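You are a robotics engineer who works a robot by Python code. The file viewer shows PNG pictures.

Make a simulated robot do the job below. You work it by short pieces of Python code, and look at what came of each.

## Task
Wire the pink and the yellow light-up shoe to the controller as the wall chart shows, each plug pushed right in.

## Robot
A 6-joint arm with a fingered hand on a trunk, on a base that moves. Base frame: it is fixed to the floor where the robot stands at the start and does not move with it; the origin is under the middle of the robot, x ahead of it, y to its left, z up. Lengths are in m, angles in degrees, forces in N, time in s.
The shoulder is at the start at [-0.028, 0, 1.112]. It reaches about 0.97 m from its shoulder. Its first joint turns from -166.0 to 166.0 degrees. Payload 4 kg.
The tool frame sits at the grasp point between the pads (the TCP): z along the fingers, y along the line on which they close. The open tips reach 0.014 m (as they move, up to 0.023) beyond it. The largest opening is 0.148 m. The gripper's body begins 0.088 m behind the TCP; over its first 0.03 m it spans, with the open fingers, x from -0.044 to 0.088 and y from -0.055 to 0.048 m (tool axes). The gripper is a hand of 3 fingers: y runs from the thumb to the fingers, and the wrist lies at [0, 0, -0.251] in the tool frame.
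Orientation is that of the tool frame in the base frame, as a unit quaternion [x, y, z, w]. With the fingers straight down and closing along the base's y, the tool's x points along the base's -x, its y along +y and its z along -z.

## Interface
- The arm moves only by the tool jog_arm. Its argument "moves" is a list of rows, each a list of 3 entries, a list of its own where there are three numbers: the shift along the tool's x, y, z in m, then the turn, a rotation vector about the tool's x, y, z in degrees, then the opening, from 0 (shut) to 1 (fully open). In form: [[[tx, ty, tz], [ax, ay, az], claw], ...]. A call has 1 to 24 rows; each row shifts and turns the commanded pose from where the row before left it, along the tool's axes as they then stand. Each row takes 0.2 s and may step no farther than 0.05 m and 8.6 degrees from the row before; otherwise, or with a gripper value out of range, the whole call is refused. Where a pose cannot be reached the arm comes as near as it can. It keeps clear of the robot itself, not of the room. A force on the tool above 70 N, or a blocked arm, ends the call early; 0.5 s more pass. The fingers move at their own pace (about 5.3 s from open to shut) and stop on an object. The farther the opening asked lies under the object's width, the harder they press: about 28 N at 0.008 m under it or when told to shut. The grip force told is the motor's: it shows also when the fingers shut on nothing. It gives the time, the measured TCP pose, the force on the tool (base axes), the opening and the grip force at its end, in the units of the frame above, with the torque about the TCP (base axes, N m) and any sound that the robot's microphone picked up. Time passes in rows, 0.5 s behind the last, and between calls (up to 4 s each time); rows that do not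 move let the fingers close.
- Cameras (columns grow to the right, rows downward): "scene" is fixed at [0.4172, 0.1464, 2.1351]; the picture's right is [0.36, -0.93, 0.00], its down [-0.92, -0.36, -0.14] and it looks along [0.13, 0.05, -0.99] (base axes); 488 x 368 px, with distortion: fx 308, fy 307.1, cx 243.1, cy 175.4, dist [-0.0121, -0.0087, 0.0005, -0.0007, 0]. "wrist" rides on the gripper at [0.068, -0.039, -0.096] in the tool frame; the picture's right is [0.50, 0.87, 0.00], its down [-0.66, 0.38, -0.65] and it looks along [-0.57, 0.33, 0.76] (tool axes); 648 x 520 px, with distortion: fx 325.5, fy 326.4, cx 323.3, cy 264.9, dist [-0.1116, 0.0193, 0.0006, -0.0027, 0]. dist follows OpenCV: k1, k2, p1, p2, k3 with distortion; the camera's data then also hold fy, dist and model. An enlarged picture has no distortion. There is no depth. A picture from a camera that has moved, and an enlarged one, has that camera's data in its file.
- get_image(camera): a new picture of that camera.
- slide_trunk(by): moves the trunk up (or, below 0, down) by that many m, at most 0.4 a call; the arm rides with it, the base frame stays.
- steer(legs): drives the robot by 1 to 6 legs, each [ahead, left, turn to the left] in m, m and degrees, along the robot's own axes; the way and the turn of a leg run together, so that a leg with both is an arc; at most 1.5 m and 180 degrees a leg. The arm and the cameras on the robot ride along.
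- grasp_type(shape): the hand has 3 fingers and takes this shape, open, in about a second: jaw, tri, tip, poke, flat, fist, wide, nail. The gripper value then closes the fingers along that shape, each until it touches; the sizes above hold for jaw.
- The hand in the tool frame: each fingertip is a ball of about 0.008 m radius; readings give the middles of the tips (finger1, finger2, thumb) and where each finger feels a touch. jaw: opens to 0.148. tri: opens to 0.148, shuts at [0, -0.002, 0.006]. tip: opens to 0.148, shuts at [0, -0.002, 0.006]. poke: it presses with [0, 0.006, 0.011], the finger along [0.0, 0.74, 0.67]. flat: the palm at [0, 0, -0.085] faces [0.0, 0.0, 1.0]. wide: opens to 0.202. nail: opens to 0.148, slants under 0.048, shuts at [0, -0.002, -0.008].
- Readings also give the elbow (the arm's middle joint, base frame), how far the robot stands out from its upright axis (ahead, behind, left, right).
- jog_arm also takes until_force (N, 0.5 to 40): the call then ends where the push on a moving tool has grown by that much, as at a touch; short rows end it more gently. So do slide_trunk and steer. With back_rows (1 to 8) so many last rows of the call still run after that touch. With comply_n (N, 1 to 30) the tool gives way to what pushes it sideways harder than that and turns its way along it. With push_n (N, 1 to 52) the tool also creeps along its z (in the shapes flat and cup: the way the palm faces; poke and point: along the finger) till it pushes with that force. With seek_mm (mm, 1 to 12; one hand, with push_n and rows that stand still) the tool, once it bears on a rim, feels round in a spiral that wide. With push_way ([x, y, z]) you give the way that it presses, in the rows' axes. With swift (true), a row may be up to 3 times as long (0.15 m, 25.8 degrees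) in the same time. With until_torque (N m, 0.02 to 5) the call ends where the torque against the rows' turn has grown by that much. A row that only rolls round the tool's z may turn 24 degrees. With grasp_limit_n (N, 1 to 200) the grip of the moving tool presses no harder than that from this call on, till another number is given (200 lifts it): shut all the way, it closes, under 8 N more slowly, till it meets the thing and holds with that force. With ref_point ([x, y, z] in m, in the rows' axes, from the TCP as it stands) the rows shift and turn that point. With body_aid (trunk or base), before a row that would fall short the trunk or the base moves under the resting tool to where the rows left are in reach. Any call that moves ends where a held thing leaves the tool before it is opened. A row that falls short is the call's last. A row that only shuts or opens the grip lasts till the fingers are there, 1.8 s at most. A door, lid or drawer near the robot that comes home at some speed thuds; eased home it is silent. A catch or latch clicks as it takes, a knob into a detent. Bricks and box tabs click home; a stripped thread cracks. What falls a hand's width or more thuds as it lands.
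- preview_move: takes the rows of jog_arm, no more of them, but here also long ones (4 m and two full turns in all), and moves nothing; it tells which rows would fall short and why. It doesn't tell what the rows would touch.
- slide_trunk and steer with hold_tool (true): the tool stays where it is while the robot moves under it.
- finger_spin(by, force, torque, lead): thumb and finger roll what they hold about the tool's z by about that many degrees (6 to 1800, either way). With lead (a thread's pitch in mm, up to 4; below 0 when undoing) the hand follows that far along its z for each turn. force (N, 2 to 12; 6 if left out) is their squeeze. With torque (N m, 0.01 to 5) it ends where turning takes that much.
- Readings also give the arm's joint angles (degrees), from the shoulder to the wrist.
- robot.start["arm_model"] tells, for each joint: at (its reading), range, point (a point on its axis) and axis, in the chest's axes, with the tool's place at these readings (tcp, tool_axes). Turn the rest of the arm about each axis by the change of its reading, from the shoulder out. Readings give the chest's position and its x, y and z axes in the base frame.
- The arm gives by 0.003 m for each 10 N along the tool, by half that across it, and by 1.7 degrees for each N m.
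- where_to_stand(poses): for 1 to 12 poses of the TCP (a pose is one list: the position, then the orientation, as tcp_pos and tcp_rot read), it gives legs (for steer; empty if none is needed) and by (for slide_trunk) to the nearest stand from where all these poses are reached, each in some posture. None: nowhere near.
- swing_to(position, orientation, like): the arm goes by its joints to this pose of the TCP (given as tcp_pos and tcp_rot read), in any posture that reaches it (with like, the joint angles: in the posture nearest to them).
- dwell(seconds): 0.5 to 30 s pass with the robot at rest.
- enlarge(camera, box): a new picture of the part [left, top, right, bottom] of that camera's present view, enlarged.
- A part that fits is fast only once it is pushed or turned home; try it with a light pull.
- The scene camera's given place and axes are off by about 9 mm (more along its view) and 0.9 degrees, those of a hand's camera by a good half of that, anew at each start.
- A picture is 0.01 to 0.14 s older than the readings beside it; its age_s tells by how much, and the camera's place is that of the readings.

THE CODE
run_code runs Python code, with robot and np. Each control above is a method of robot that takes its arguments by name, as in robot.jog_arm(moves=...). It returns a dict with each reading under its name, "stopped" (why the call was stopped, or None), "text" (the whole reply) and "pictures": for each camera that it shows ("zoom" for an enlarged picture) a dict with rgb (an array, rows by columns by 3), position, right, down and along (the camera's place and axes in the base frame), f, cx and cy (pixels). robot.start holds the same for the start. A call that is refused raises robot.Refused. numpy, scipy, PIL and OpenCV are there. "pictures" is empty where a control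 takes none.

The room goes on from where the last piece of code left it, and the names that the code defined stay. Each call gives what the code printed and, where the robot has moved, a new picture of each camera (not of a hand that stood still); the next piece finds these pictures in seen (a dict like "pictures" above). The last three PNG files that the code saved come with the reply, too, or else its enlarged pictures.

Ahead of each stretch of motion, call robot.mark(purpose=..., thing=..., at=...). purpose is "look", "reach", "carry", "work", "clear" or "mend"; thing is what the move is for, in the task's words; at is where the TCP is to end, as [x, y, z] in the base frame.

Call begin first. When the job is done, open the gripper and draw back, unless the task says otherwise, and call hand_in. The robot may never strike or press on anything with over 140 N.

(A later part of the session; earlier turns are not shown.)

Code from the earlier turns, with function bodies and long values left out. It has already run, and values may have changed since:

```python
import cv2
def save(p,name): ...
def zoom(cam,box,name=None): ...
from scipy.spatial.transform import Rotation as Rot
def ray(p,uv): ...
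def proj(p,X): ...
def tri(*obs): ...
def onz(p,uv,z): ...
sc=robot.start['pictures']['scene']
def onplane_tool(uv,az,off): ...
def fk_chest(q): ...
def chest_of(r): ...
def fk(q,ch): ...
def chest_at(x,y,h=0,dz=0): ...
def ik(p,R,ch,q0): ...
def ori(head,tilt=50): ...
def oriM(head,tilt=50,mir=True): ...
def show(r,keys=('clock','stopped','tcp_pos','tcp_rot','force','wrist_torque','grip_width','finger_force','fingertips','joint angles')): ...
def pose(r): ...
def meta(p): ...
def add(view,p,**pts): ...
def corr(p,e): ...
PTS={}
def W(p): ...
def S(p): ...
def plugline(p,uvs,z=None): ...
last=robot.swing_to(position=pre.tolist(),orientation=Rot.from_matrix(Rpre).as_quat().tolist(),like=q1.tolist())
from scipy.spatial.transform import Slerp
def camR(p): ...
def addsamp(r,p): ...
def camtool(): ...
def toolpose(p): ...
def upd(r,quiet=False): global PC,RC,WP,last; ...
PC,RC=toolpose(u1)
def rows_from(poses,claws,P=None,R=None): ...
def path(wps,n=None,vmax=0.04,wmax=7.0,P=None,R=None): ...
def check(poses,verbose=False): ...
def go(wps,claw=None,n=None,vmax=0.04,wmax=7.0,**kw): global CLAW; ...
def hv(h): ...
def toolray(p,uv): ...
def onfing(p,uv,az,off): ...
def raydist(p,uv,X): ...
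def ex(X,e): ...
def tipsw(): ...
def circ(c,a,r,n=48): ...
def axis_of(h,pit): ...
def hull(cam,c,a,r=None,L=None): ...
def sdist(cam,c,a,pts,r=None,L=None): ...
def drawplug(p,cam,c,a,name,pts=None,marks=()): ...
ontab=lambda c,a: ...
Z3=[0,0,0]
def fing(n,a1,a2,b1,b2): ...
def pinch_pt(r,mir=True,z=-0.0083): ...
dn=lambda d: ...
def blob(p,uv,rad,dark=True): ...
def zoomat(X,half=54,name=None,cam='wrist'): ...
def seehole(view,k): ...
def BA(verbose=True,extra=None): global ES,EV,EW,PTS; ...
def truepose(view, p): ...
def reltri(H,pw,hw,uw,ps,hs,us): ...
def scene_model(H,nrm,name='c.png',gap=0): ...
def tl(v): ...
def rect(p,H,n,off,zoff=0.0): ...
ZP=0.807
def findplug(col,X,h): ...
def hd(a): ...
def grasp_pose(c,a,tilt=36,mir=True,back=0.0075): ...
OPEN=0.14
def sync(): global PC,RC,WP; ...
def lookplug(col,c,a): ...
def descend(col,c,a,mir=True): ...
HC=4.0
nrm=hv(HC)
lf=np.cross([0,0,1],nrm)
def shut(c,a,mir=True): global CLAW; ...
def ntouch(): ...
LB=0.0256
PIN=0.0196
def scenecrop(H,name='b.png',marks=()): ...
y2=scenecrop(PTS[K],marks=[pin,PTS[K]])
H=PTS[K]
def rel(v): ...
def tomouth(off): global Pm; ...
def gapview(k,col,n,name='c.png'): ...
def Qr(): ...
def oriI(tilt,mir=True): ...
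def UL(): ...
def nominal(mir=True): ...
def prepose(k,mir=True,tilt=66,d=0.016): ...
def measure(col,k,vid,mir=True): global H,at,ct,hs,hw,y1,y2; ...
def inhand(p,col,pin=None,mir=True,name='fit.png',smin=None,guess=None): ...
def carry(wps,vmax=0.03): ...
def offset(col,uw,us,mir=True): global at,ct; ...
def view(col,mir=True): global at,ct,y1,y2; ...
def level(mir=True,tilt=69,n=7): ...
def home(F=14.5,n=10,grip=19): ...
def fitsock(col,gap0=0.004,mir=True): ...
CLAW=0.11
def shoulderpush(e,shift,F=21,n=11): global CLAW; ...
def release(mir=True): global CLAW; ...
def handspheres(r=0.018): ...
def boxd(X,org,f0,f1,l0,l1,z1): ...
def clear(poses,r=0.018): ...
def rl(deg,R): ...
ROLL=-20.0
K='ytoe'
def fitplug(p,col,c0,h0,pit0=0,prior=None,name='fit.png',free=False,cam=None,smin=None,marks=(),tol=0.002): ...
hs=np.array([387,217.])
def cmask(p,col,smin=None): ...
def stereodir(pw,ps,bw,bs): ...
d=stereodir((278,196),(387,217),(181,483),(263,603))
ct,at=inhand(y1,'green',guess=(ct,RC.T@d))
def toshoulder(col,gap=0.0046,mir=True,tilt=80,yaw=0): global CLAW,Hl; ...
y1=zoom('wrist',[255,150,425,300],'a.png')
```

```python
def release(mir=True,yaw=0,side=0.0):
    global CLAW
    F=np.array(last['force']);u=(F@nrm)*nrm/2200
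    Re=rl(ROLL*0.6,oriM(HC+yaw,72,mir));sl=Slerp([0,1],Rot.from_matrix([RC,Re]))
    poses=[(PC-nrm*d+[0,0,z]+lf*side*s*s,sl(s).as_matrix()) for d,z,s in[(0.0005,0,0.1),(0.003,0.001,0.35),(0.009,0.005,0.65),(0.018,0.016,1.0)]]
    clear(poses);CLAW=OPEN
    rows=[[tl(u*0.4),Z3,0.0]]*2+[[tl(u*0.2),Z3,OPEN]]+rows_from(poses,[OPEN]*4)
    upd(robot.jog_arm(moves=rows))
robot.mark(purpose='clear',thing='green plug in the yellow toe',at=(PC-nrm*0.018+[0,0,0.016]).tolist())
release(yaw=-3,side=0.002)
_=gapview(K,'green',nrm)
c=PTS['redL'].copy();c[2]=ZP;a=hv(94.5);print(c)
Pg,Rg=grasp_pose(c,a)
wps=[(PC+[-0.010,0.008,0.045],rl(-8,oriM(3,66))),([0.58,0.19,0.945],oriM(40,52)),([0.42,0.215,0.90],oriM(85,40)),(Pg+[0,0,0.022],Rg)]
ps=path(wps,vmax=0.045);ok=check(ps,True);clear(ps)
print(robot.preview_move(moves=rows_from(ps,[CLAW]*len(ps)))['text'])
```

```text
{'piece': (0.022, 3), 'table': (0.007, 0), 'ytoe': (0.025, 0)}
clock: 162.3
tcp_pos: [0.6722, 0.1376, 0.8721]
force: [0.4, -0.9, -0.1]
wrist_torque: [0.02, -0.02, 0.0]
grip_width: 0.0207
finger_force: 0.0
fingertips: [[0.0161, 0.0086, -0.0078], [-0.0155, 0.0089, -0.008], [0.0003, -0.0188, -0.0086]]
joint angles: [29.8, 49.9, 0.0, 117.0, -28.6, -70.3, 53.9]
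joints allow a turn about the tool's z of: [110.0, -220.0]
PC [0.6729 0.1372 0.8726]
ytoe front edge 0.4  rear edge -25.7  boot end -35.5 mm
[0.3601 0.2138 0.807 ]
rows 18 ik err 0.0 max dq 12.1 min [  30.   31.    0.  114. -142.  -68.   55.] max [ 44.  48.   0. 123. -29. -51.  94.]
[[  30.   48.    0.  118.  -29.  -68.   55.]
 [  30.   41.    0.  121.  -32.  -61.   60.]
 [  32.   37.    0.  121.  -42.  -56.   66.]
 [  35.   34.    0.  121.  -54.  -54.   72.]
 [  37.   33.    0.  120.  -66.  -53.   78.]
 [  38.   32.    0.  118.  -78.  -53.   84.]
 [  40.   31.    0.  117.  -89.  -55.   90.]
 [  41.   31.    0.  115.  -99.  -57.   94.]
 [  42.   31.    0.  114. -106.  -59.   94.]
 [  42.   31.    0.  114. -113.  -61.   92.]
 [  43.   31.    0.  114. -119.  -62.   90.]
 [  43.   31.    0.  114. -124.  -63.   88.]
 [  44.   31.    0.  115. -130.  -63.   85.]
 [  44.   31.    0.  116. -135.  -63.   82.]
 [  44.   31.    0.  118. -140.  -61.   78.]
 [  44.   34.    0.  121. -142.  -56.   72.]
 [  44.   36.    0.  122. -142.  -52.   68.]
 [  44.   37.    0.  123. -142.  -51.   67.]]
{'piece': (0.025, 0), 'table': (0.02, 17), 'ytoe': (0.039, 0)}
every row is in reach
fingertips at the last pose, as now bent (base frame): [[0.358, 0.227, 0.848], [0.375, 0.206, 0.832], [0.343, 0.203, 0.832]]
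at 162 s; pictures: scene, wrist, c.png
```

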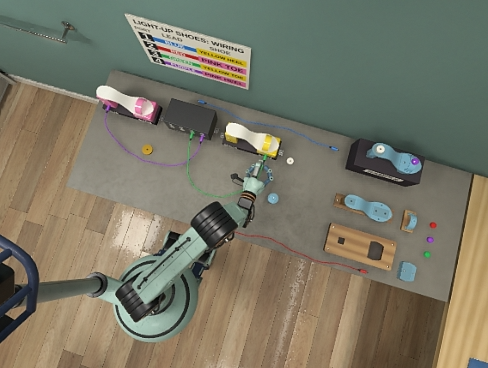

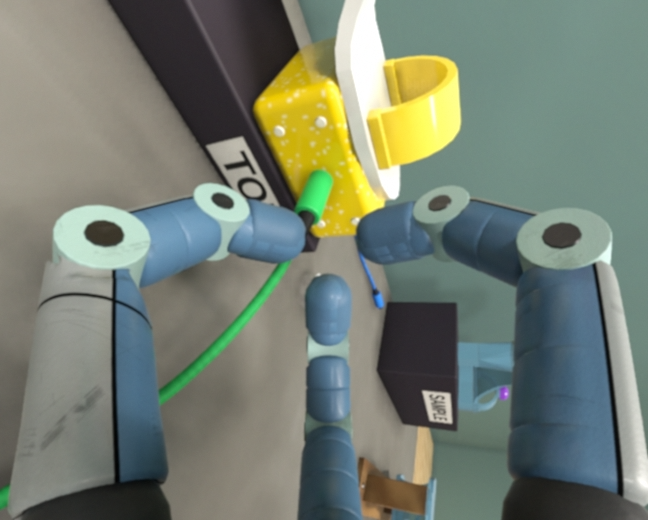

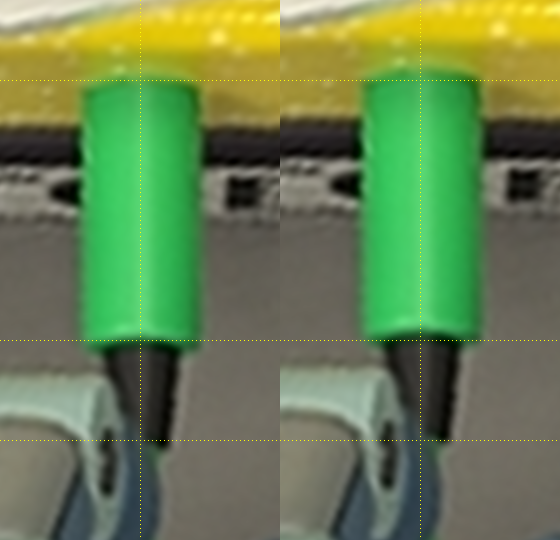

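```python
robot.mark(purpose='reach',thing='red lead, left plug',at=Pg.tolist())
go(wps,vmax=0.045)
c0=c.copy();c,a=lookplug('red',c,a)
assert np.linalg.norm(c-c0)<0.01 and abs(hd(a)-94.5)<5 and not last['stopped']
c,a=descend('red',c,a)
p=zoom('scene',[130,120,390,300],'b.png')
```

```text
rows 18 ik err 0.0 max dq 12.1 min [  30.   31.    0.  114. -142.  -68.   55.] max [ 44.  48.   0. 123. -29. -51.  94.]
clock: 166.2
tcp_pos: [0.3574, 0.2138, 0.8336]
force: [0.0, 0.3, -0.2]
wrist_torque: [0.0, 0.0, 0.0]
grip_width: 0.0207
finger_force: 0.0
fingertips: [[0.0165, 0.0096, -0.0074], [-0.0155, 0.0089, -0.008], [0.0003, -0.0188, -0.0086]]
joint angles: [45.0, 37.1, 0.0, 122.3, -142.8, -51.3, 66.9]
joints allow a turn about the tool's z of: [100.0, -240.0]
PC [0.358  0.2146 0.8323]
err [-0.0018 -0.003   0.0019] [ 0.1487 -0.1424 -0.3701]
plug c [0.3587 0.2143 0.8073] head 93.4 pitch -0.1 med|d| 0.37 n 270
pinch rel plug: along -0.0119 left 0.0010 z 0.0264
rows 9 ik err 0.0 max dq 0.7 min [  44.   37.    0.  122. -142.  -51.   64.] max [  45.   41.    0.  123. -140.  -48.   66.]
clock: 168.3
tcp_pos: [0.36, 0.2207, 0.8094]
force: [1.4, 0.9, 0.6]
wrist_torque: [0.0, -0.02, 0.02]
grip_width: 0.0207
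finger_force: 0.0
fingertips: [[0.0165, 0.0096, -0.0074], [-0.0155, 0.0089, -0.008], [0.0001, -0.018, -0.0075]]
touch: [-, [-0.0389, 0.0167, -0.0067], -]
joint angles: [43.9, 40.5, 0.0, 122.1, -140.0, -48.4, 64.9]
joints allow a turn about the tool's z of: [100.0, -230.0]
stopped in row 8: the force on the tool changed by as much as was asked; the commanded pose now lies on the row's line, as far along as the tool got
PC [0.3609 0.2217 0.809 ]
err [0.0024 0.0035 0.0065] [ 0.0766 -0.0052  0.3851]
plug c [0.36   0.2151 0.8079] head 94.1 pitch -0.9 med|d| 0.73 n 542
pinch rel plug: along -0.0053 left -0.0012 z 0.0020
at 168 s; pictures: scene, wrist, fit.png, b.png
```

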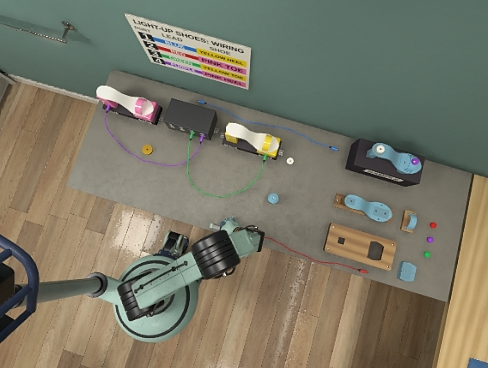

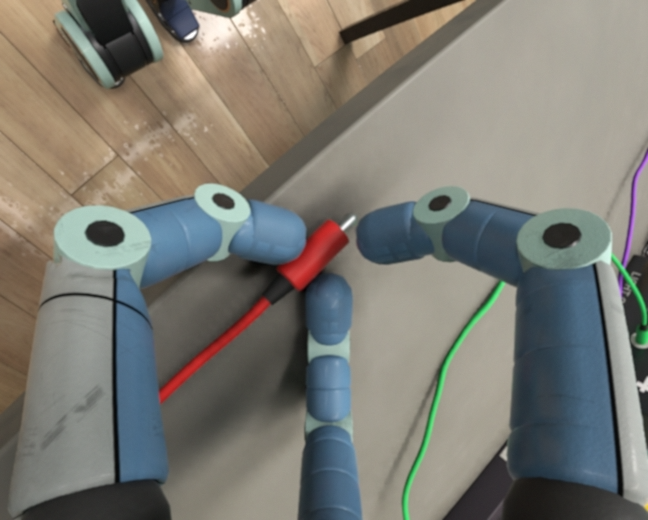

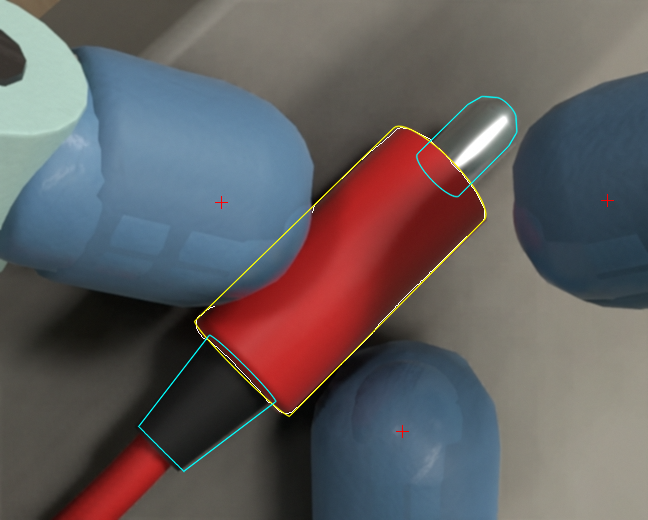

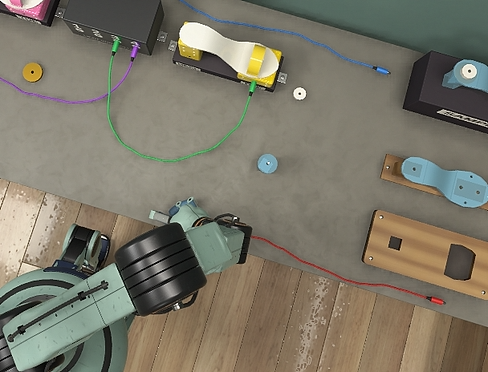

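```python
print('jig corner',onz(S(p),(361,261),0.81),onz(S(p),(472,290),0.81))
ROLL=-15.0;K='ptoe';Pi,Ri=prepose(K)
wps=[([0.37,0.31,0.865],oriM(94,42)),([0.39,0.52,0.875],oriM(92,46)),([0.45,0.68,0.90],oriM(70,52)),([0.58,0.715,0.915],rl(-10,oriM(25,62))),(Pi+[-0.014,0.003,0.014],Ri),(Pi,Ri)]
ps=path(wps,vmax=0.03,P=PC+[0,0,0.017]);ok=check(ps);o=clear(ps,0.013)
assert ok
shut(c,a)
assert ntouch()==3 and last['grip_width']>0.005
robot.mark(purpose='carry',thing='red lead, left plug to the pink toe',at=Pi.tolist())
carry(wps);measure('red',K,'w10')
```

```text
jig corner [ 0.4233 -0.2314  0.81  ] [ 0.4499 -0.4869  0.81  ]
rows 29 ik err 0.0 max dq 13.2 min [ -45.   28.    0.  102. -141.  -60.   24.] max [ 44.  54.   0. 141.  55. -44.  68.]
{'table': (0.019, 28), 'ptoe': (0.021, 28), 'gold': (0.038, 28)}
clock: 169.7
tcp_pos: [0.3598, 0.2174, 0.8077]
force: [-1.2, -0.5, 2.0]
mean force: [-0.18, 0.05, 2.51]
wrist_torque: [-0.01, 0.03, 0.01]
grip_width: 0.0092
finger_force: 5.5
fingertips: [[0.0069, 0.0044, -0.0114], [-0.0107, 0.0083, -0.0085], [0.0002, -0.0139, -0.0076]]
touch: [[0.0015, 0.0009, -0.0034], [-0.0092, 0.0021, -0.0007], [-0.005, -0.0084, -0.0021]]
joint angles: [44.2, 40.8, 0.0, 121.7, -140.4, -48.6, 65.0]
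joints allow a turn about the tool's z of: [100.0, -230.0]
PC [0.3597 0.2182 0.8074]
rows 32 ik err 0.0 max dq 13.3 min [ -45.   28.    0.  102. -142.  -60.   24.] max [ 44.  54.   0. 141.  55. -44.  68.]
clock: 177.2
tcp_pos: [0.6512, 0.6939, 0.8502]
force: [0.3, -0.4, -0.2]
wrist_torque: [-0.02, 0.02, 0.0]
grip_width: 0.0091
finger_force: 5.1
fingertips: [[0.0078, 0.0051, -0.0085], [-0.0107, 0.0083, -0.0085], [0.0002, -0.0139, -0.0076]]
touch: [[0.005, 0.0013, -0.0016], [-0.0087, 0.001, -0.0021], [-0.0043, -0.0087, -0.0021]]
joint angles: [-43.7, 54.0, 0.0, 102.3, 54.1, -59.7, 24.5]
joints allow a turn about the tool's z of: [140.0, -190.0]
PC [0.6511 0.6941 0.8494]
err [-0.0019  0.0015 -0.0021]
plug c [0.6475 0.6954 0.8479] head 18.4 pitch 22.8 med|d| 0.59 n 261
in hand: top -0.0024 left 0.0020 z -0.0028 | rel tilt 39.9 yaw 7.0
wrist hole pred [401.9 171.4] seen [394.4 168. ] dia 6.1 pin [343.9 230.2]
scene hole [392.9 212.6] pin pred [272.8 371.3] | fwd 0.0194 left -0.0065 up 0.0003
at 177 s; pictures: scene, wrist, a.png, fit.png, b.png
```

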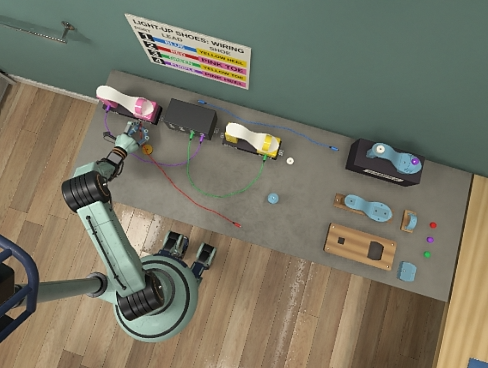

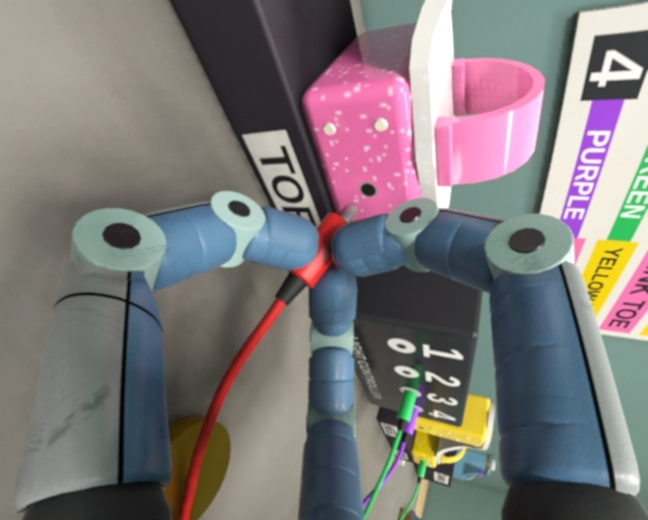

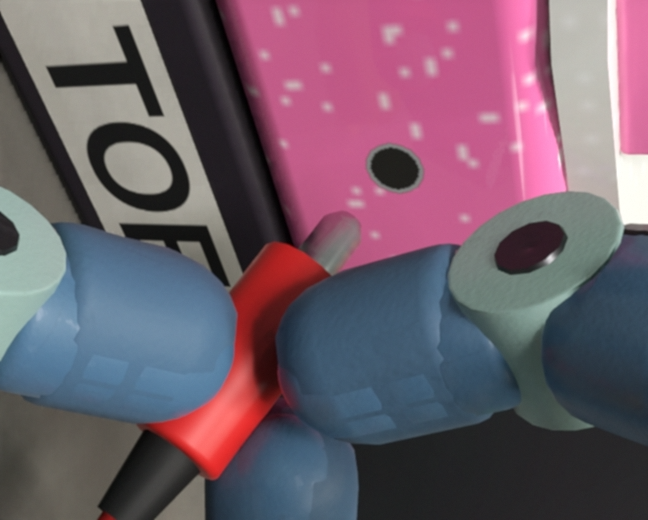

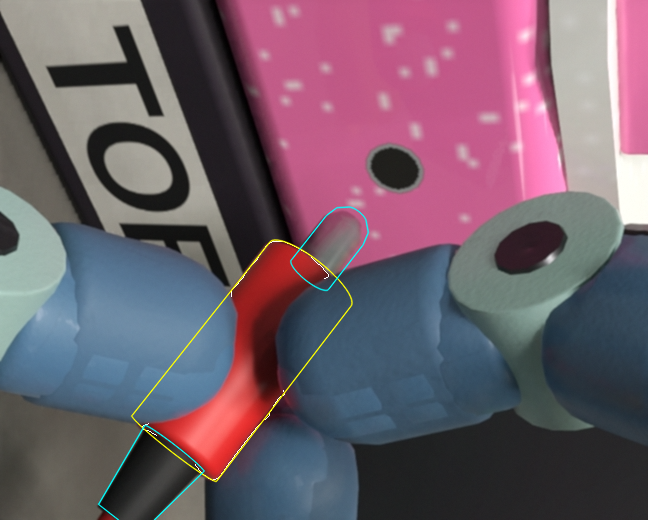

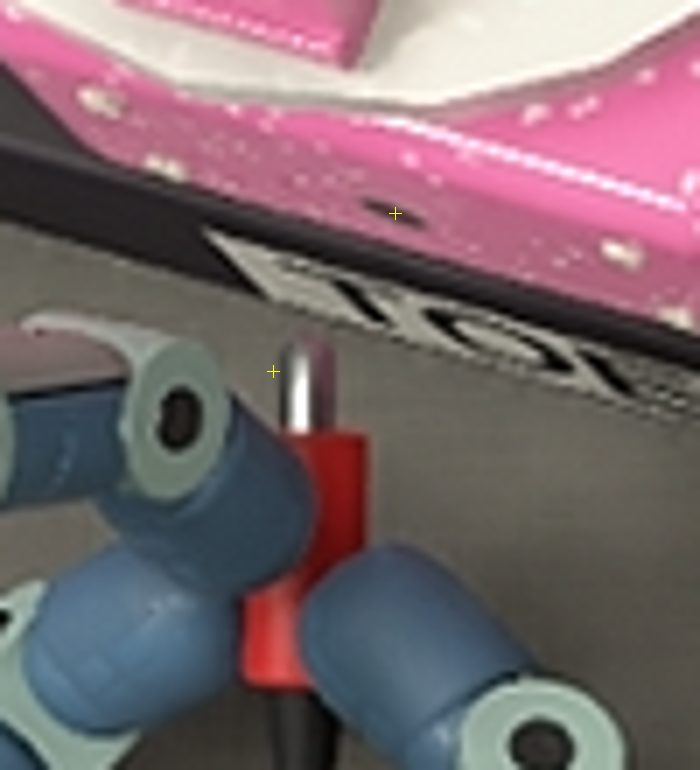

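```python
def offset(col,uw,us,mir=True):
    global ct,at
    ct,at=inhand(y1,col,pin=uw,mir=mir)
    pin=PC+RC@(ct+at*PIN)
    o,d=ray(W(y1),hw);Hl=o+d*((H-o)@d);o1=Hl-pin;print('wrist only',rel(o1))
    if us is None: return o1
    pin2,res=reltri(H,y1,hw,uw,y2,hs,us);o2=H-pin2;print('stereo',res,rel(o2))
    assert np.linalg.norm(o1-o2)<0.004
    return 0.2*o1+0.8*o2
off=offset('red',(338,234),(306,362))
robot.mark(purpose='work',thing='red plug into the pink toe',at=(PC+off+0.002*nrm+UL()[0]*0.010).tolist())
tomouth(off);view('red')
```

```text
plug c [0.648  0.695  0.8476] head 14.6 pitch 19.8 med|d| 0.72 n 261
in hand: top -0.0026 left 0.0016 z -0.0021 | rel tilt 43.9 yaw 4.6
wrist only fwd 0.0183 left -0.0044 up 0.0006
stereo [0.0001, 0.0001] fwd 0.0174 left -0.0038 up 0.0013
rows 11 ik err 0.0 max dq 0.4 min [-44.  54.   0. 100.  53. -60.  23.] max [-42.  54.   0. 102.  54. -58.  25.]
clock: 180.0
tcp_pos: [0.6699, 0.6912, 0.851]
force: [-1.5, -1.0, -0.6]
wrist_torque: [0.01, 0.02, -0.02]
grip_width: 0.009
finger_force: 6.1
fingertips: [[0.0077, 0.0031, -0.0097], [-0.0104, 0.0071, -0.0075], [0.0002, -0.0139, -0.0076]]
touch: [[0.0029, -0.0008, -0.0026], [-0.0086, 0.0012, -0.0025], [-0.0036, -0.0089, -0.0024]]
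joint angles: [-41.9, 54.2, 0.0, 100.3, 53.1, -58.0, 23.3]
joints allow a turn about the tool's z of: [150.0, -190.0]
stopped in row 11: the force on the tool changed by as much as was asked; the commanded pose now lies on the row's line, as far along as the tool got
PC [0.6698 0.6906 0.8528]
err [-0.0021 -0.001   0.0021] [ 0.0586 -0.1708  0.0612]
depth of pin centre 0.0007966721135203689
plug c [0.6654 0.6919 0.8504] head 15.8 pitch 15.4 med|d| 0.69 n 285
in hand: top -0.0034 left 0.0022 z -0.0031 | rel tilt 47.9 yaw 7.0
body front to face 0.0072 | nose up 17.9 nose left 7.0
at 180 s; pictures: scene, wrist, b.png, fit.png
```

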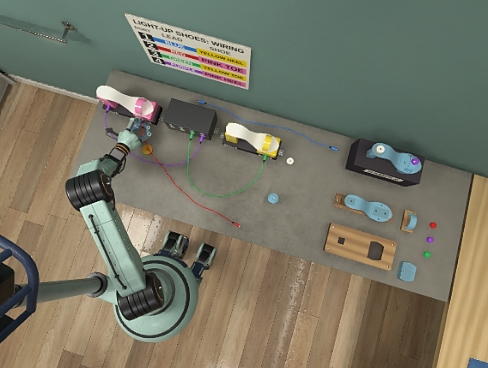

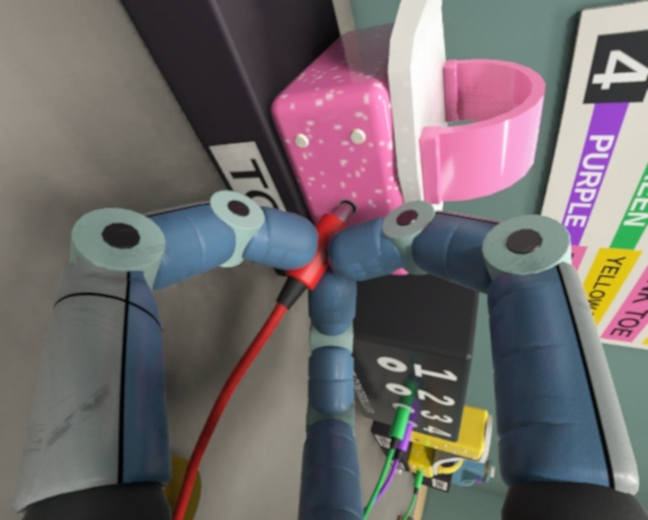

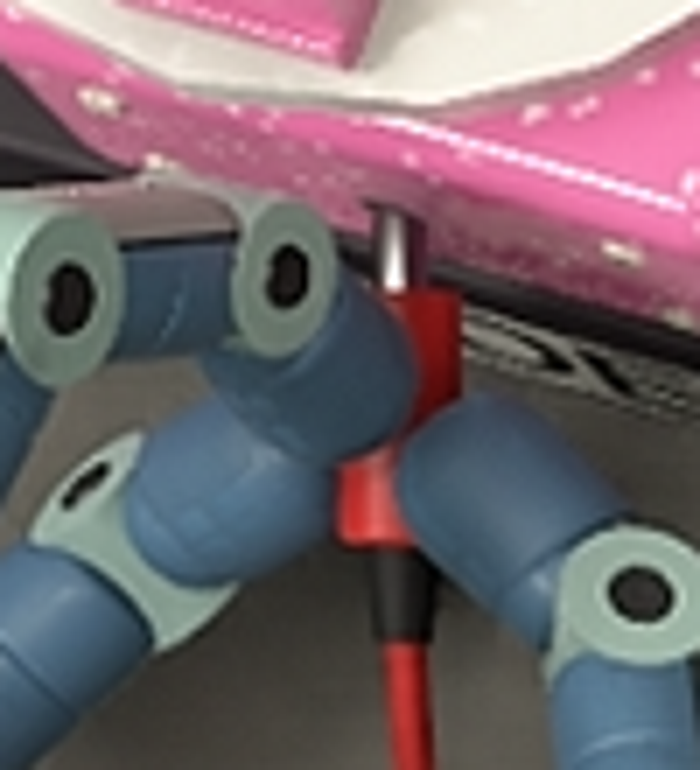

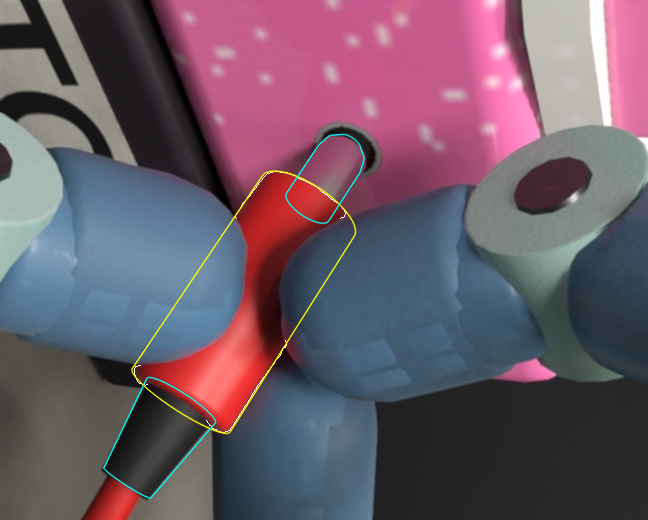

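```python
def level(mir=True,tilt=69,n=7):
    global ct,at
    U,L=UL();aw=RC@at;pu=np.degrees(np.arcsin(aw@U));pl=np.degrees(np.arcsin(aw@L));pl=np.clip(pl-(0.7 if mir else -0.7),-7,7)
    Pe=PC+U*(0.00041*pu+0.0007)+L*0.00034*pl
    Re=Rot.from_rotvec(-U*np.radians(0.4*pl)).as_matrix()@oriI(tilt,mir)
    sl=Slerp([0,1],Rot.from_matrix([RC,Re]))
    poses=[(PC+(Pe-PC)*min(1,k/(n-1)),sl(k/n).as_matrix()) for k in range(1,n+1)]
    print('shift',rel(Pe-PC));assert check(poses)
    upd(robot.jog_arm(moves=rows_from(poses,[0]*n),push_n=3.5,push_way=(poses[n//2][1].T@nrm).tolist()))
    top=np.array([0.866,0.5,0]) if mir else np.array([0,-1.,0])
    ct=-0.005*top+np.array([0,0,ct[2]-0.001]);at=RC.T@nrm
d=stereodir((340,157),(399,224),(127,484),(403,640));at=at+RC.T@d;at/=np.linalg.norm(at)
level();view('red')
assert np.degrees(np.arccos(RC@at@nrm))<6 and ntouch()>=2
home(F=8,n=6,grip=11);view('red');_=gapview(K,'red',nrm)
```

```text
len 0.0427 nose up 20.4 left 8.9 [0.0007, 0.0007] [0.0003, 0.0003]
shift fwd -0.0000 left 0.0045 up 0.0076
rows 7 ik err 0.0 max dq 0.7 min [-43.  54.   0.  99.  54. -63.  23.] max [-42.  56.   0. 100.  55. -59.  24.]
clock: 181.8
tcp_pos: [0.6708, 0.6936, 0.8604]
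force: [-3.4, -0.5, -2.0]
wrist_torque: [-0.01, 0.07, 0.01]
grip_width: 0.009
finger_force: 7.3
fingertips: [[0.006, 0.0031, -0.0119], [-0.0121, 0.0066, -0.0075], [0.0002, -0.0139, -0.0076]]
touch: [[0.0007, -0.0011, -0.0036], [-0.0088, 0.001, -0.0042], [-0.0035, -0.0084, -0.0025]]
joint angles: [-43.2, 55.5, 0.0, 98.6, 55.3, -62.0, 23.1]
joints allow a turn about the tool's z of: [150.0, -190.0]
PC [0.6702 0.694  0.8578]
plug c [0.6651 0.6946 0.8543] head 6.9 pitch 0.1 med|d| 0.48 n 267
in hand: top -0.0048 left 0.0016 z -0.0036 | rel tilt 67.7 yaw 5.6
body front to face 0.0066 | nose up 0.8 nose left 2.8
clock: 183.3
tcp_pos: [0.6718, 0.6943, 0.8602]
force: [-5.9, -0.1, -2.5]
mean force: [-5.47, -0.56, -2.47]
wrist_torque: [0.05, 0.06, 0.0]
grip_width: 0.009
finger_force: 11.1
fingertips: [[0.0051, 0.0027, -0.013], [-0.0121, 0.0066, -0.0075], [0.0002, -0.0139, -0.0076]]
touch: [[-0.0002, -0.0005, -0.0046], [-0.0089, 0.0008, -0.0026], [-0.0038, -0.0085, -0.0022]]
joint angles: [-43.1, 55.6, 0.0, 98.3, 55.3, -61.8, 22.8]
joints allow a turn about the tool's z of: [150.0, -190.0]
PC [0.672  0.693  0.8583]
moved fwd 0.0017 left -0.0012 up 0.0005
plug c [0.6663 0.6938 0.8548] head 6.6 pitch 0.4 med|d| 0.45 n 266
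in hand: top -0.0050 left 0.0018 z -0.0043 | rel tilt 67.4 yaw 5.2
body front to face 0.0055 | nose up 1.1 nose left 2.4
ptoe front edge -4.5  rear edge -27.9  boot end -33.1 mm
at 183 s; pictures: scene, wrist, b.png, fit.png, c.png
```

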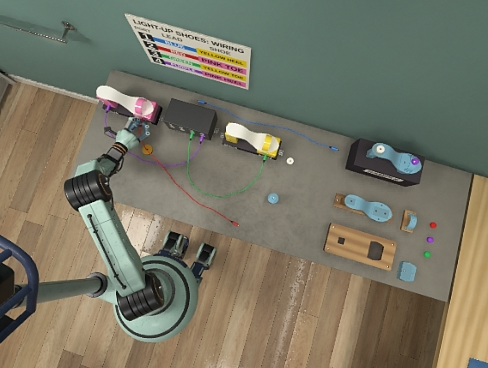

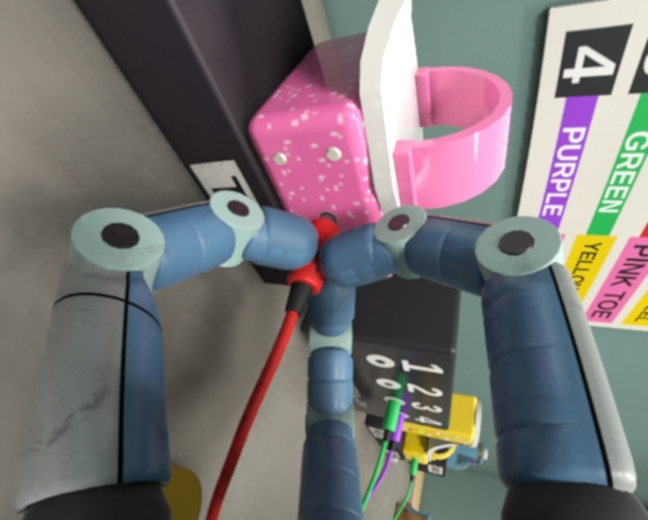

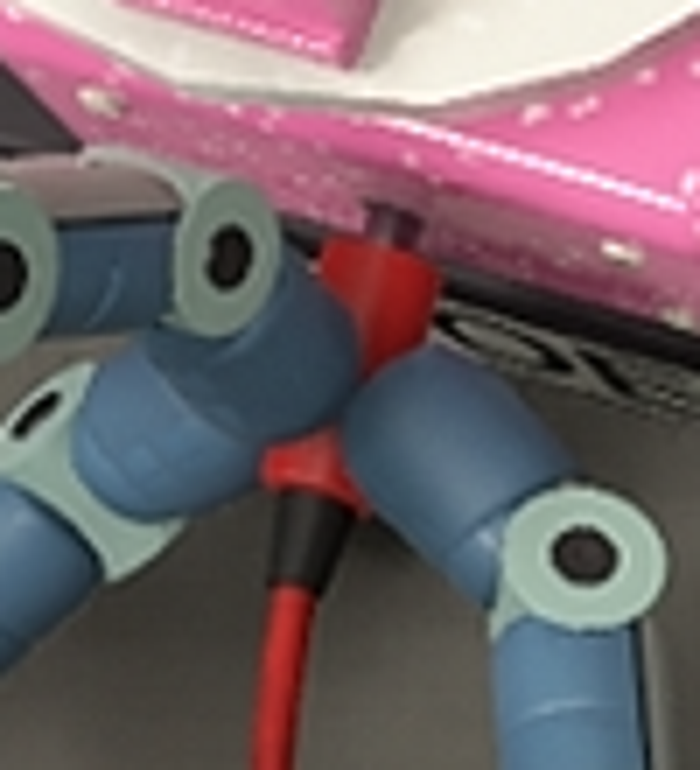

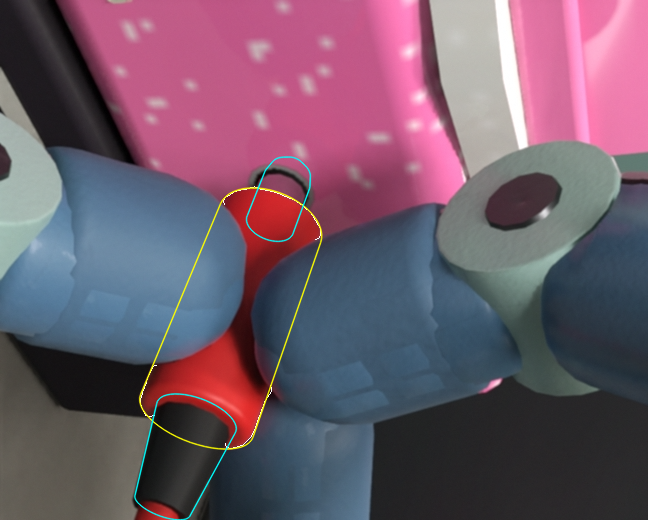

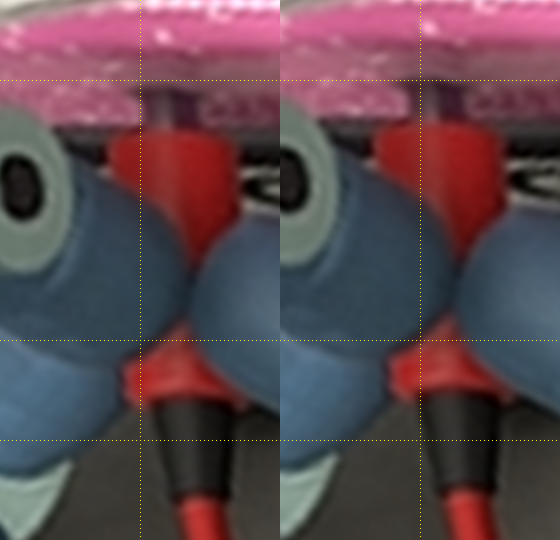

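```python
def unbias(ct,mir=True):
    lt=np.array([0.5,-0.866,0]) if mir else np.array([-1.,0,0]);o=camtool()[0];d=ct-o
    return ct+d*((0.0005 if mir else -0.0005)-ct@lt)/(d@lt)
ct=unbias(ct)
e,aw=toshoulder('red',gap=0.0048);_=gapview(K,'red',nrm)
```

```text
rows 5 ik err 0.0 max dq 5.6 min [-43.  56.   0.  99.  43. -76.  24.] max [-43.  60.   0. 103.  54. -63.  33.]
{'table': (0.007, 4), 'ptoe': (0.004, 0), 'gold': (0.028, 4)}
clock: 185.3
tcp_pos: [0.6513, 0.6933, 0.8528]
force: [0.3, 0.1, 0.4]
wrist_torque: [0.0, 0.04, -0.03]
grip_width: 0.0169
finger_force: 0.0
fingertips: [[0.0142, 0.008, -0.0091], [-0.0137, 0.0086, -0.0084], [-0.0006, -0.0159, -0.0078]]
joint angles: [-43.0, 60.7, 0.0, 102.7, 43.5, -76.9, 33.4]
joints allow a turn about the tool's z of: [140.0, -200.0]
PC [0.6506 0.693  0.8525]
err fwd -0.0013 left 0.0012 up -0.0009
plug c [0.6666 0.6949 0.8544] head 7.4 pitch 2.6 med|d| 0.44 n 409
to go fwd 0.0008 left -0.0001 up 0.0012
ptoe front edge -5.4  rear edge -30.1  boot end -42.3 mm
at 185 s; pictures: scene, wrist, a.png, fit.png, c.png
```

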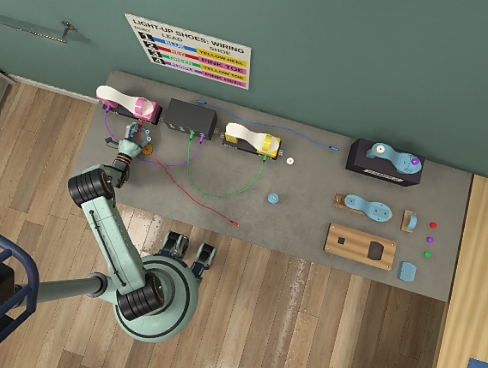

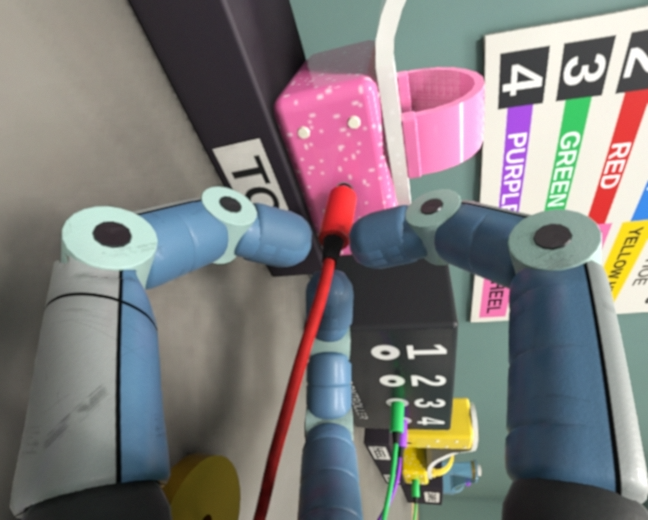

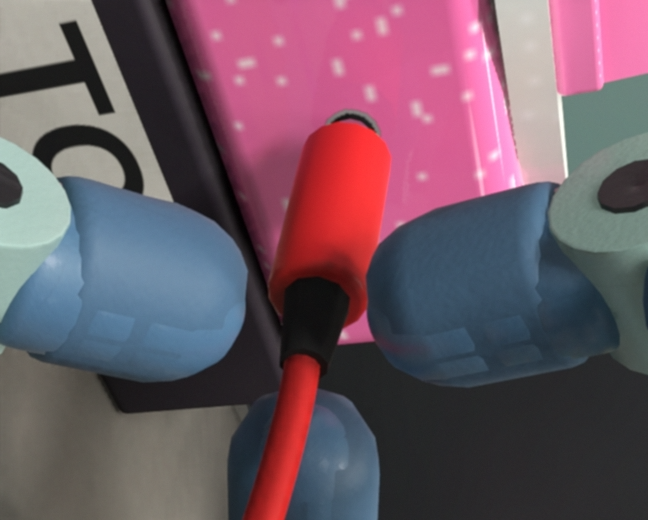

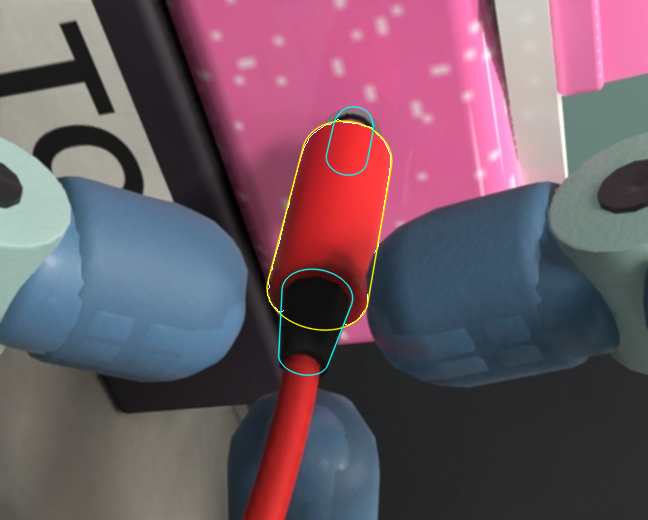

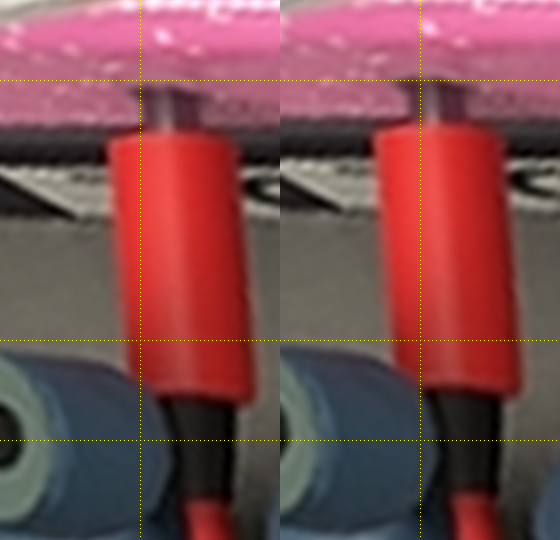

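```python
def straighten(aw): return np.clip((aw-(aw@nrm)*nrm)*0.034,-0.0025,0.0025)
print(straighten(aw))
shoulderpush(e-lf*0.0004,straighten(aw))
y1=zoom('wrist',[255,150,425,300],'a.png');_=gapview(K,'red',nrm)
```

```text
[-0.0001  0.002   0.0015]
[[0.0064, 0.0025, -0.0085], [-0.0103, 0.0052, -0.0082], [-0.0001, -0.0108, -0.0083]] [[0.0015, -0.0003, -0.0026], [-0.0044, 0.0013, -0.0058], [-0.0012, -0.0053, -0.0055]] 0.0031 None
clock: 188.8
tcp_pos: [0.6578, 0.6963, 0.8559]
force: [-19.9, -4.9, 1.6]
mean force: [-15.86, -2.98, 0.42]
wrist_torque: [0.02, 0.04, -0.06]
grip_width: 0.0039
finger_force: 13.8
fingertips: [[0.0063, 0.0039, -0.0105], [-0.0083, 0.0049, -0.008], [0.0004, -0.0105, -0.0095]]
touch: [[0.0007, -0.0003, -0.003], [-0.0055, 0.0004, -0.0016], [-0.0017, -0.0054, -0.0043]]
joint angles: [-42.7, 60.5, 0.0, 101.3, 43.6, -75.5, 32.2]
joints allow a turn about the tool's z of: [140.0, -200.0]
heard: snap
PC [0.657  0.6955 0.8567]
moved fwd 0.0069 left 0.0019 up 0.0001
ptoe front edge 0.3  rear edge -25.3  boot end -40.5 mm
at 189 s; pictures: scene, wrist, a.png, c.png
```

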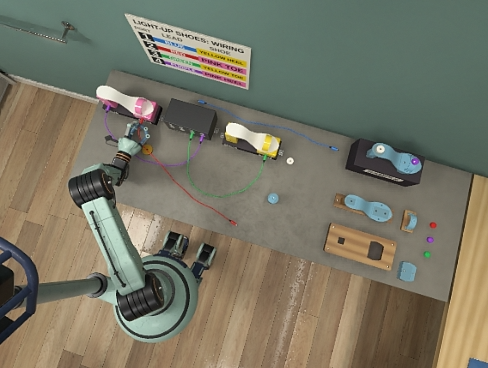

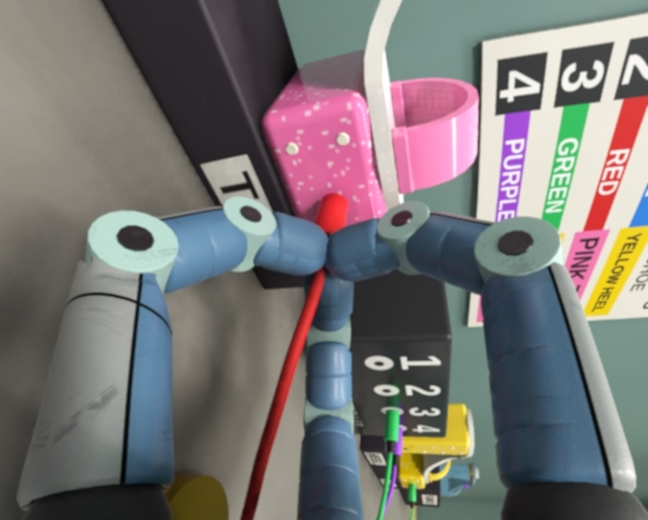

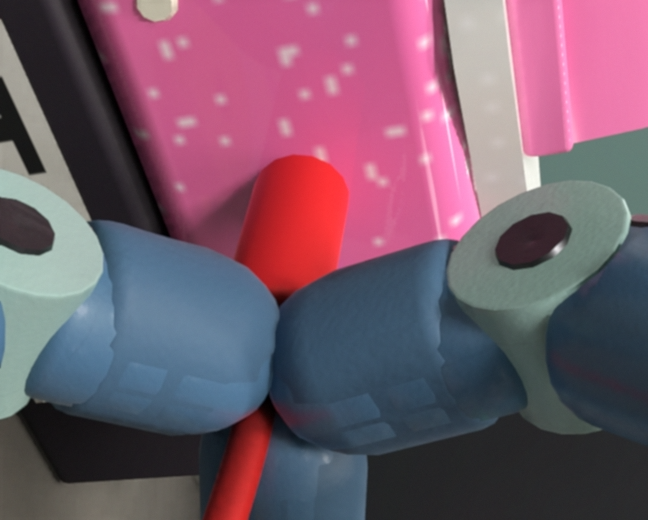

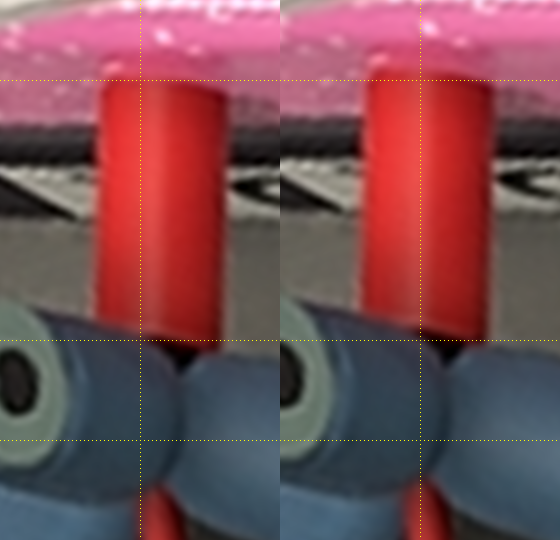

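```python
robot.mark(purpose='clear',thing='red plug in the pink toe',at=(PC-nrm*0.018+[0,0,0.016]).tolist())
release()
_=gapview(K,'red',nrm)
sync();p=zoomat(PTS['port3']-0.012*nrm-0.02*lf,54,'a.png')
c,a=findplug('red',onz(S(sc),(233,222),ZP),-100)
Pg,Rg=grasp_pose(c,a)
wps=[(PC+[-0.010,0,0.04],rl(-5,oriM(2,66))),([0.59,0.50,0.94],oriM(-40,54)),([0.47,0.27,0.90],oriM(hd(a)+10,42)),(Pg+[0,0,0.022],Rg)]
ps=path(wps,vmax=0.045);ok=check(ps,True);clear(ps)
```

```text
{'table': (0.011, 0), 'ptoe': (0.024, 0), 'gold': (0.032, 0)}
clock: 190.7
tcp_pos: [0.6388, 0.6946, 0.8729]
force: [-0.1, 0.1, -0.8]
wrist_torque: [0.01, 0.02, -0.04]
grip_width: 0.0208
finger_force: 0.1
fingertips: [[0.0152, 0.0097, -0.0077], [-0.0162, 0.0102, -0.008], [-0.0004, -0.0183, -0.0078]]
joint angles: [-44.2, 52.9, 0.0, 107.3, 47.4, -66.8, 35.6]
joints allow a turn about the tool's z of: [130.0, -200.0]
PC [0.6405 0.6958 0.8712]
ptoe front edge 0.3  rear edge -25.7  boot end -35.8 mm
plug c [0.3991 0.1661 0.807 ] head -102.5 pitch 0.3 med|d| 0.35 n 88
rows 21 ik err 0.0 max dq 8.9 min [-47.  27.   0. 108.  49. -65.  29.] max [  9.  51.   0. 133. 120. -36.  48.]
[[-44.  51.   0. 108.  49. -65.  35.]
 [-45.  46.   0. 110.  53. -60.  34.]
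 [-47.  43.   0. 109.  62. -58.  31.]
 [-47.  42.   0. 109.  70. -58.  30.]
 [-46.  39.   0. 110.  76. -58.  29.]
 [-45.  37.   0. 112.  81. -58.  29.]
 [-42.  35.   0. 114.  86. -58.  29.]
 [-39.  33.   0. 116.  91. -57.  29.]
 [-37.  31.   0. 117.  95. -57.  29.]
 [-35.  30.   0. 117. 100. -57.  30.]
 [-32.  29.   0. 118. 104. -57.  31.]
 [-29.  28.   0. 120. 108. -57.  32.]
 [-26.  28.   0. 121. 111. -56.  33.]
 [-22.  27.   0. 122. 114. -55.  34.]
 [-18.  27.   0. 123. 117. -54.  34.]
 [-14.  27.   0. 124. 120. -52.  35.]
 [ -8.  27.   0. 126. 120. -49.  36.]
 [ -3.  27.   0. 129. 116. -44.  39.]
 [  3.  30.   0. 132. 110. -39.  44.]
 [  7.  32.   0. 133. 105. -37.  47.]
 [  9.  32.   0. 133. 104. -36.  48.]]
{'table': (0.02, 20), 'ptoe': (0.037, 0)}
at 191 s; pictures: scene, wrist, c.png, a.png, b.png
```

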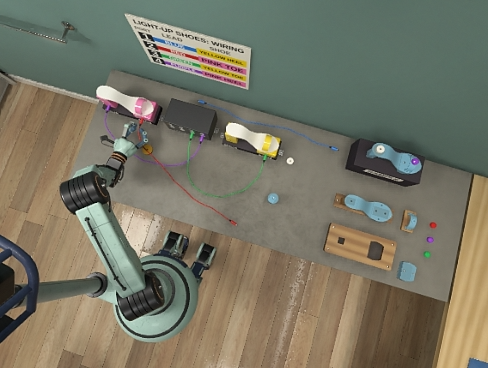

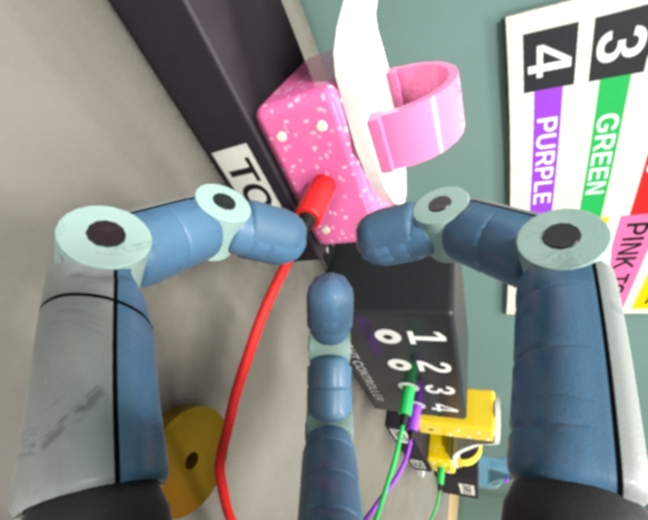

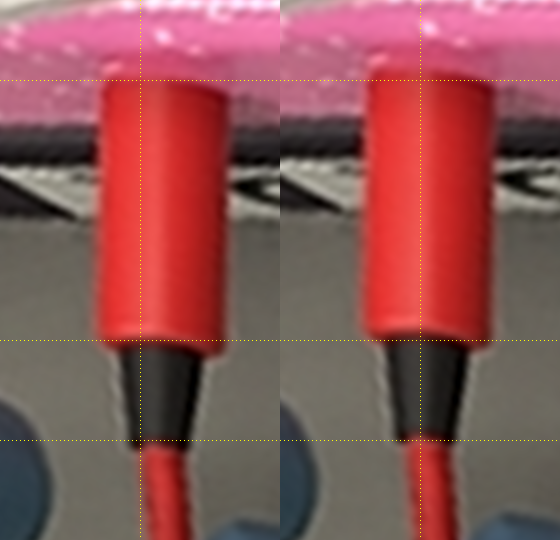

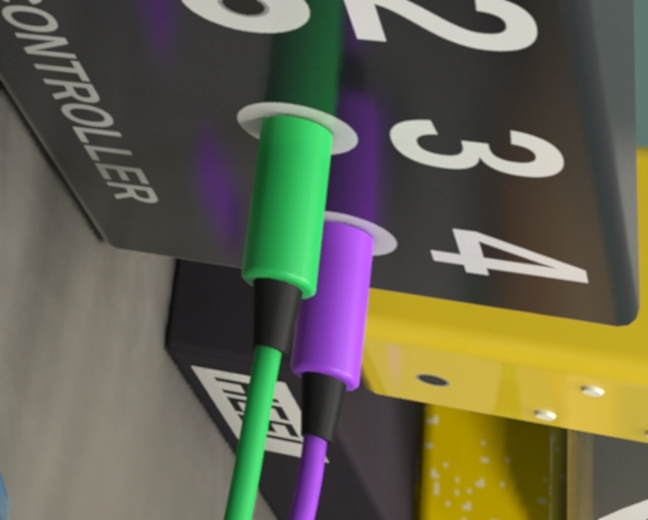

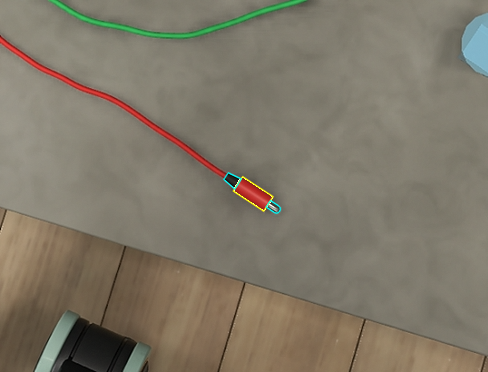

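```python
robot.mark(purpose='reach',thing='red lead, right plug',at=Pg.tolist())
go(wps,vmax=0.045)
c0=c.copy();h0=hd(a);c,a=lookplug('red',c,a)
assert np.linalg.norm(c-c0)<0.01 and abs(hd(a)-h0)<5 and not last['stopped']
c,a=descend('red',c,a)
```

```text
rows 21 ik err 0.0 max dq 8.9 min [-47.  27.   0. 108.  49. -65.  29.] max [  9.  51.   0. 133. 120. -36.  48.]
clock: 195.3
tcp_pos: [0.3958, 0.1597, 0.8331]
force: [0.2, 0.3, 0.1]
wrist_torque: [0.01, -0.03, 0.01]
grip_width: 0.0207
finger_force: 0.1
fingertips: [[0.0152, 0.0097, -0.0077], [-0.016, 0.0093, -0.0085], [-0.0004, -0.0183, -0.0078]]
joint angles: [9.1, 31.8, 0.0, 133.0, 104.1, -35.7, 47.4]
joints allow a turn about the tool's z of: [120.0, -220.0]
PC [0.395  0.1605 0.8324]
err [-0.0032 -0.0018  0.0019] [ 0.2436  0.3189 -0.1125]
plug c [0.3994 0.1672 0.8069] head -103.6 pitch 0.1 med|d| 0.40 n 158
pinch rel plug: along -0.0048 left -0.0031 z 0.0266
rows 9 ik err 0.0 max dq 1.0 min [  9.  32.   0. 131. 101. -36.  47.] max [  9.  37.   0. 133. 104. -35.  53.]
clock: 197.4
tcp_pos: [0.401, 0.1632, 0.8091]
force: [0.4, 0.1, 0.6]
wrist_torque: [0.01, -0.02, 0.01]
grip_width: 0.0206
finger_force: 0.0
fingertips: [[0.0152, 0.0097, -0.0077], [-0.016, 0.0093, -0.0085], [-0.0004, -0.0183, -0.0078]]
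touch: [-, -, [-0.0056, -0.0421, -0.007]]
joint angles: [8.1, 36.2, 0.0, 130.8, 102.4, -35.9, 51.9]
joints allow a turn about the tool's z of: [120.0, -220.0]
stopped in row 8: the force on the tool changed by as much as was asked; the commanded pose now lies on the row's line, as far along as the tool got
PC [0.4013 0.1648 0.8082]
err [0.0028 0.0014 0.0057] [-0.3554  0.0079  0.1808]
plug c [0.4018 0.1677 0.808 ] head -101.2 pitch 0.1 med|d| 0.42 n 546
pinch rel plug: along -0.0094 left 0.0003 z 0.0013
at 197 s; pictures: scene, wrist, fit.png
```

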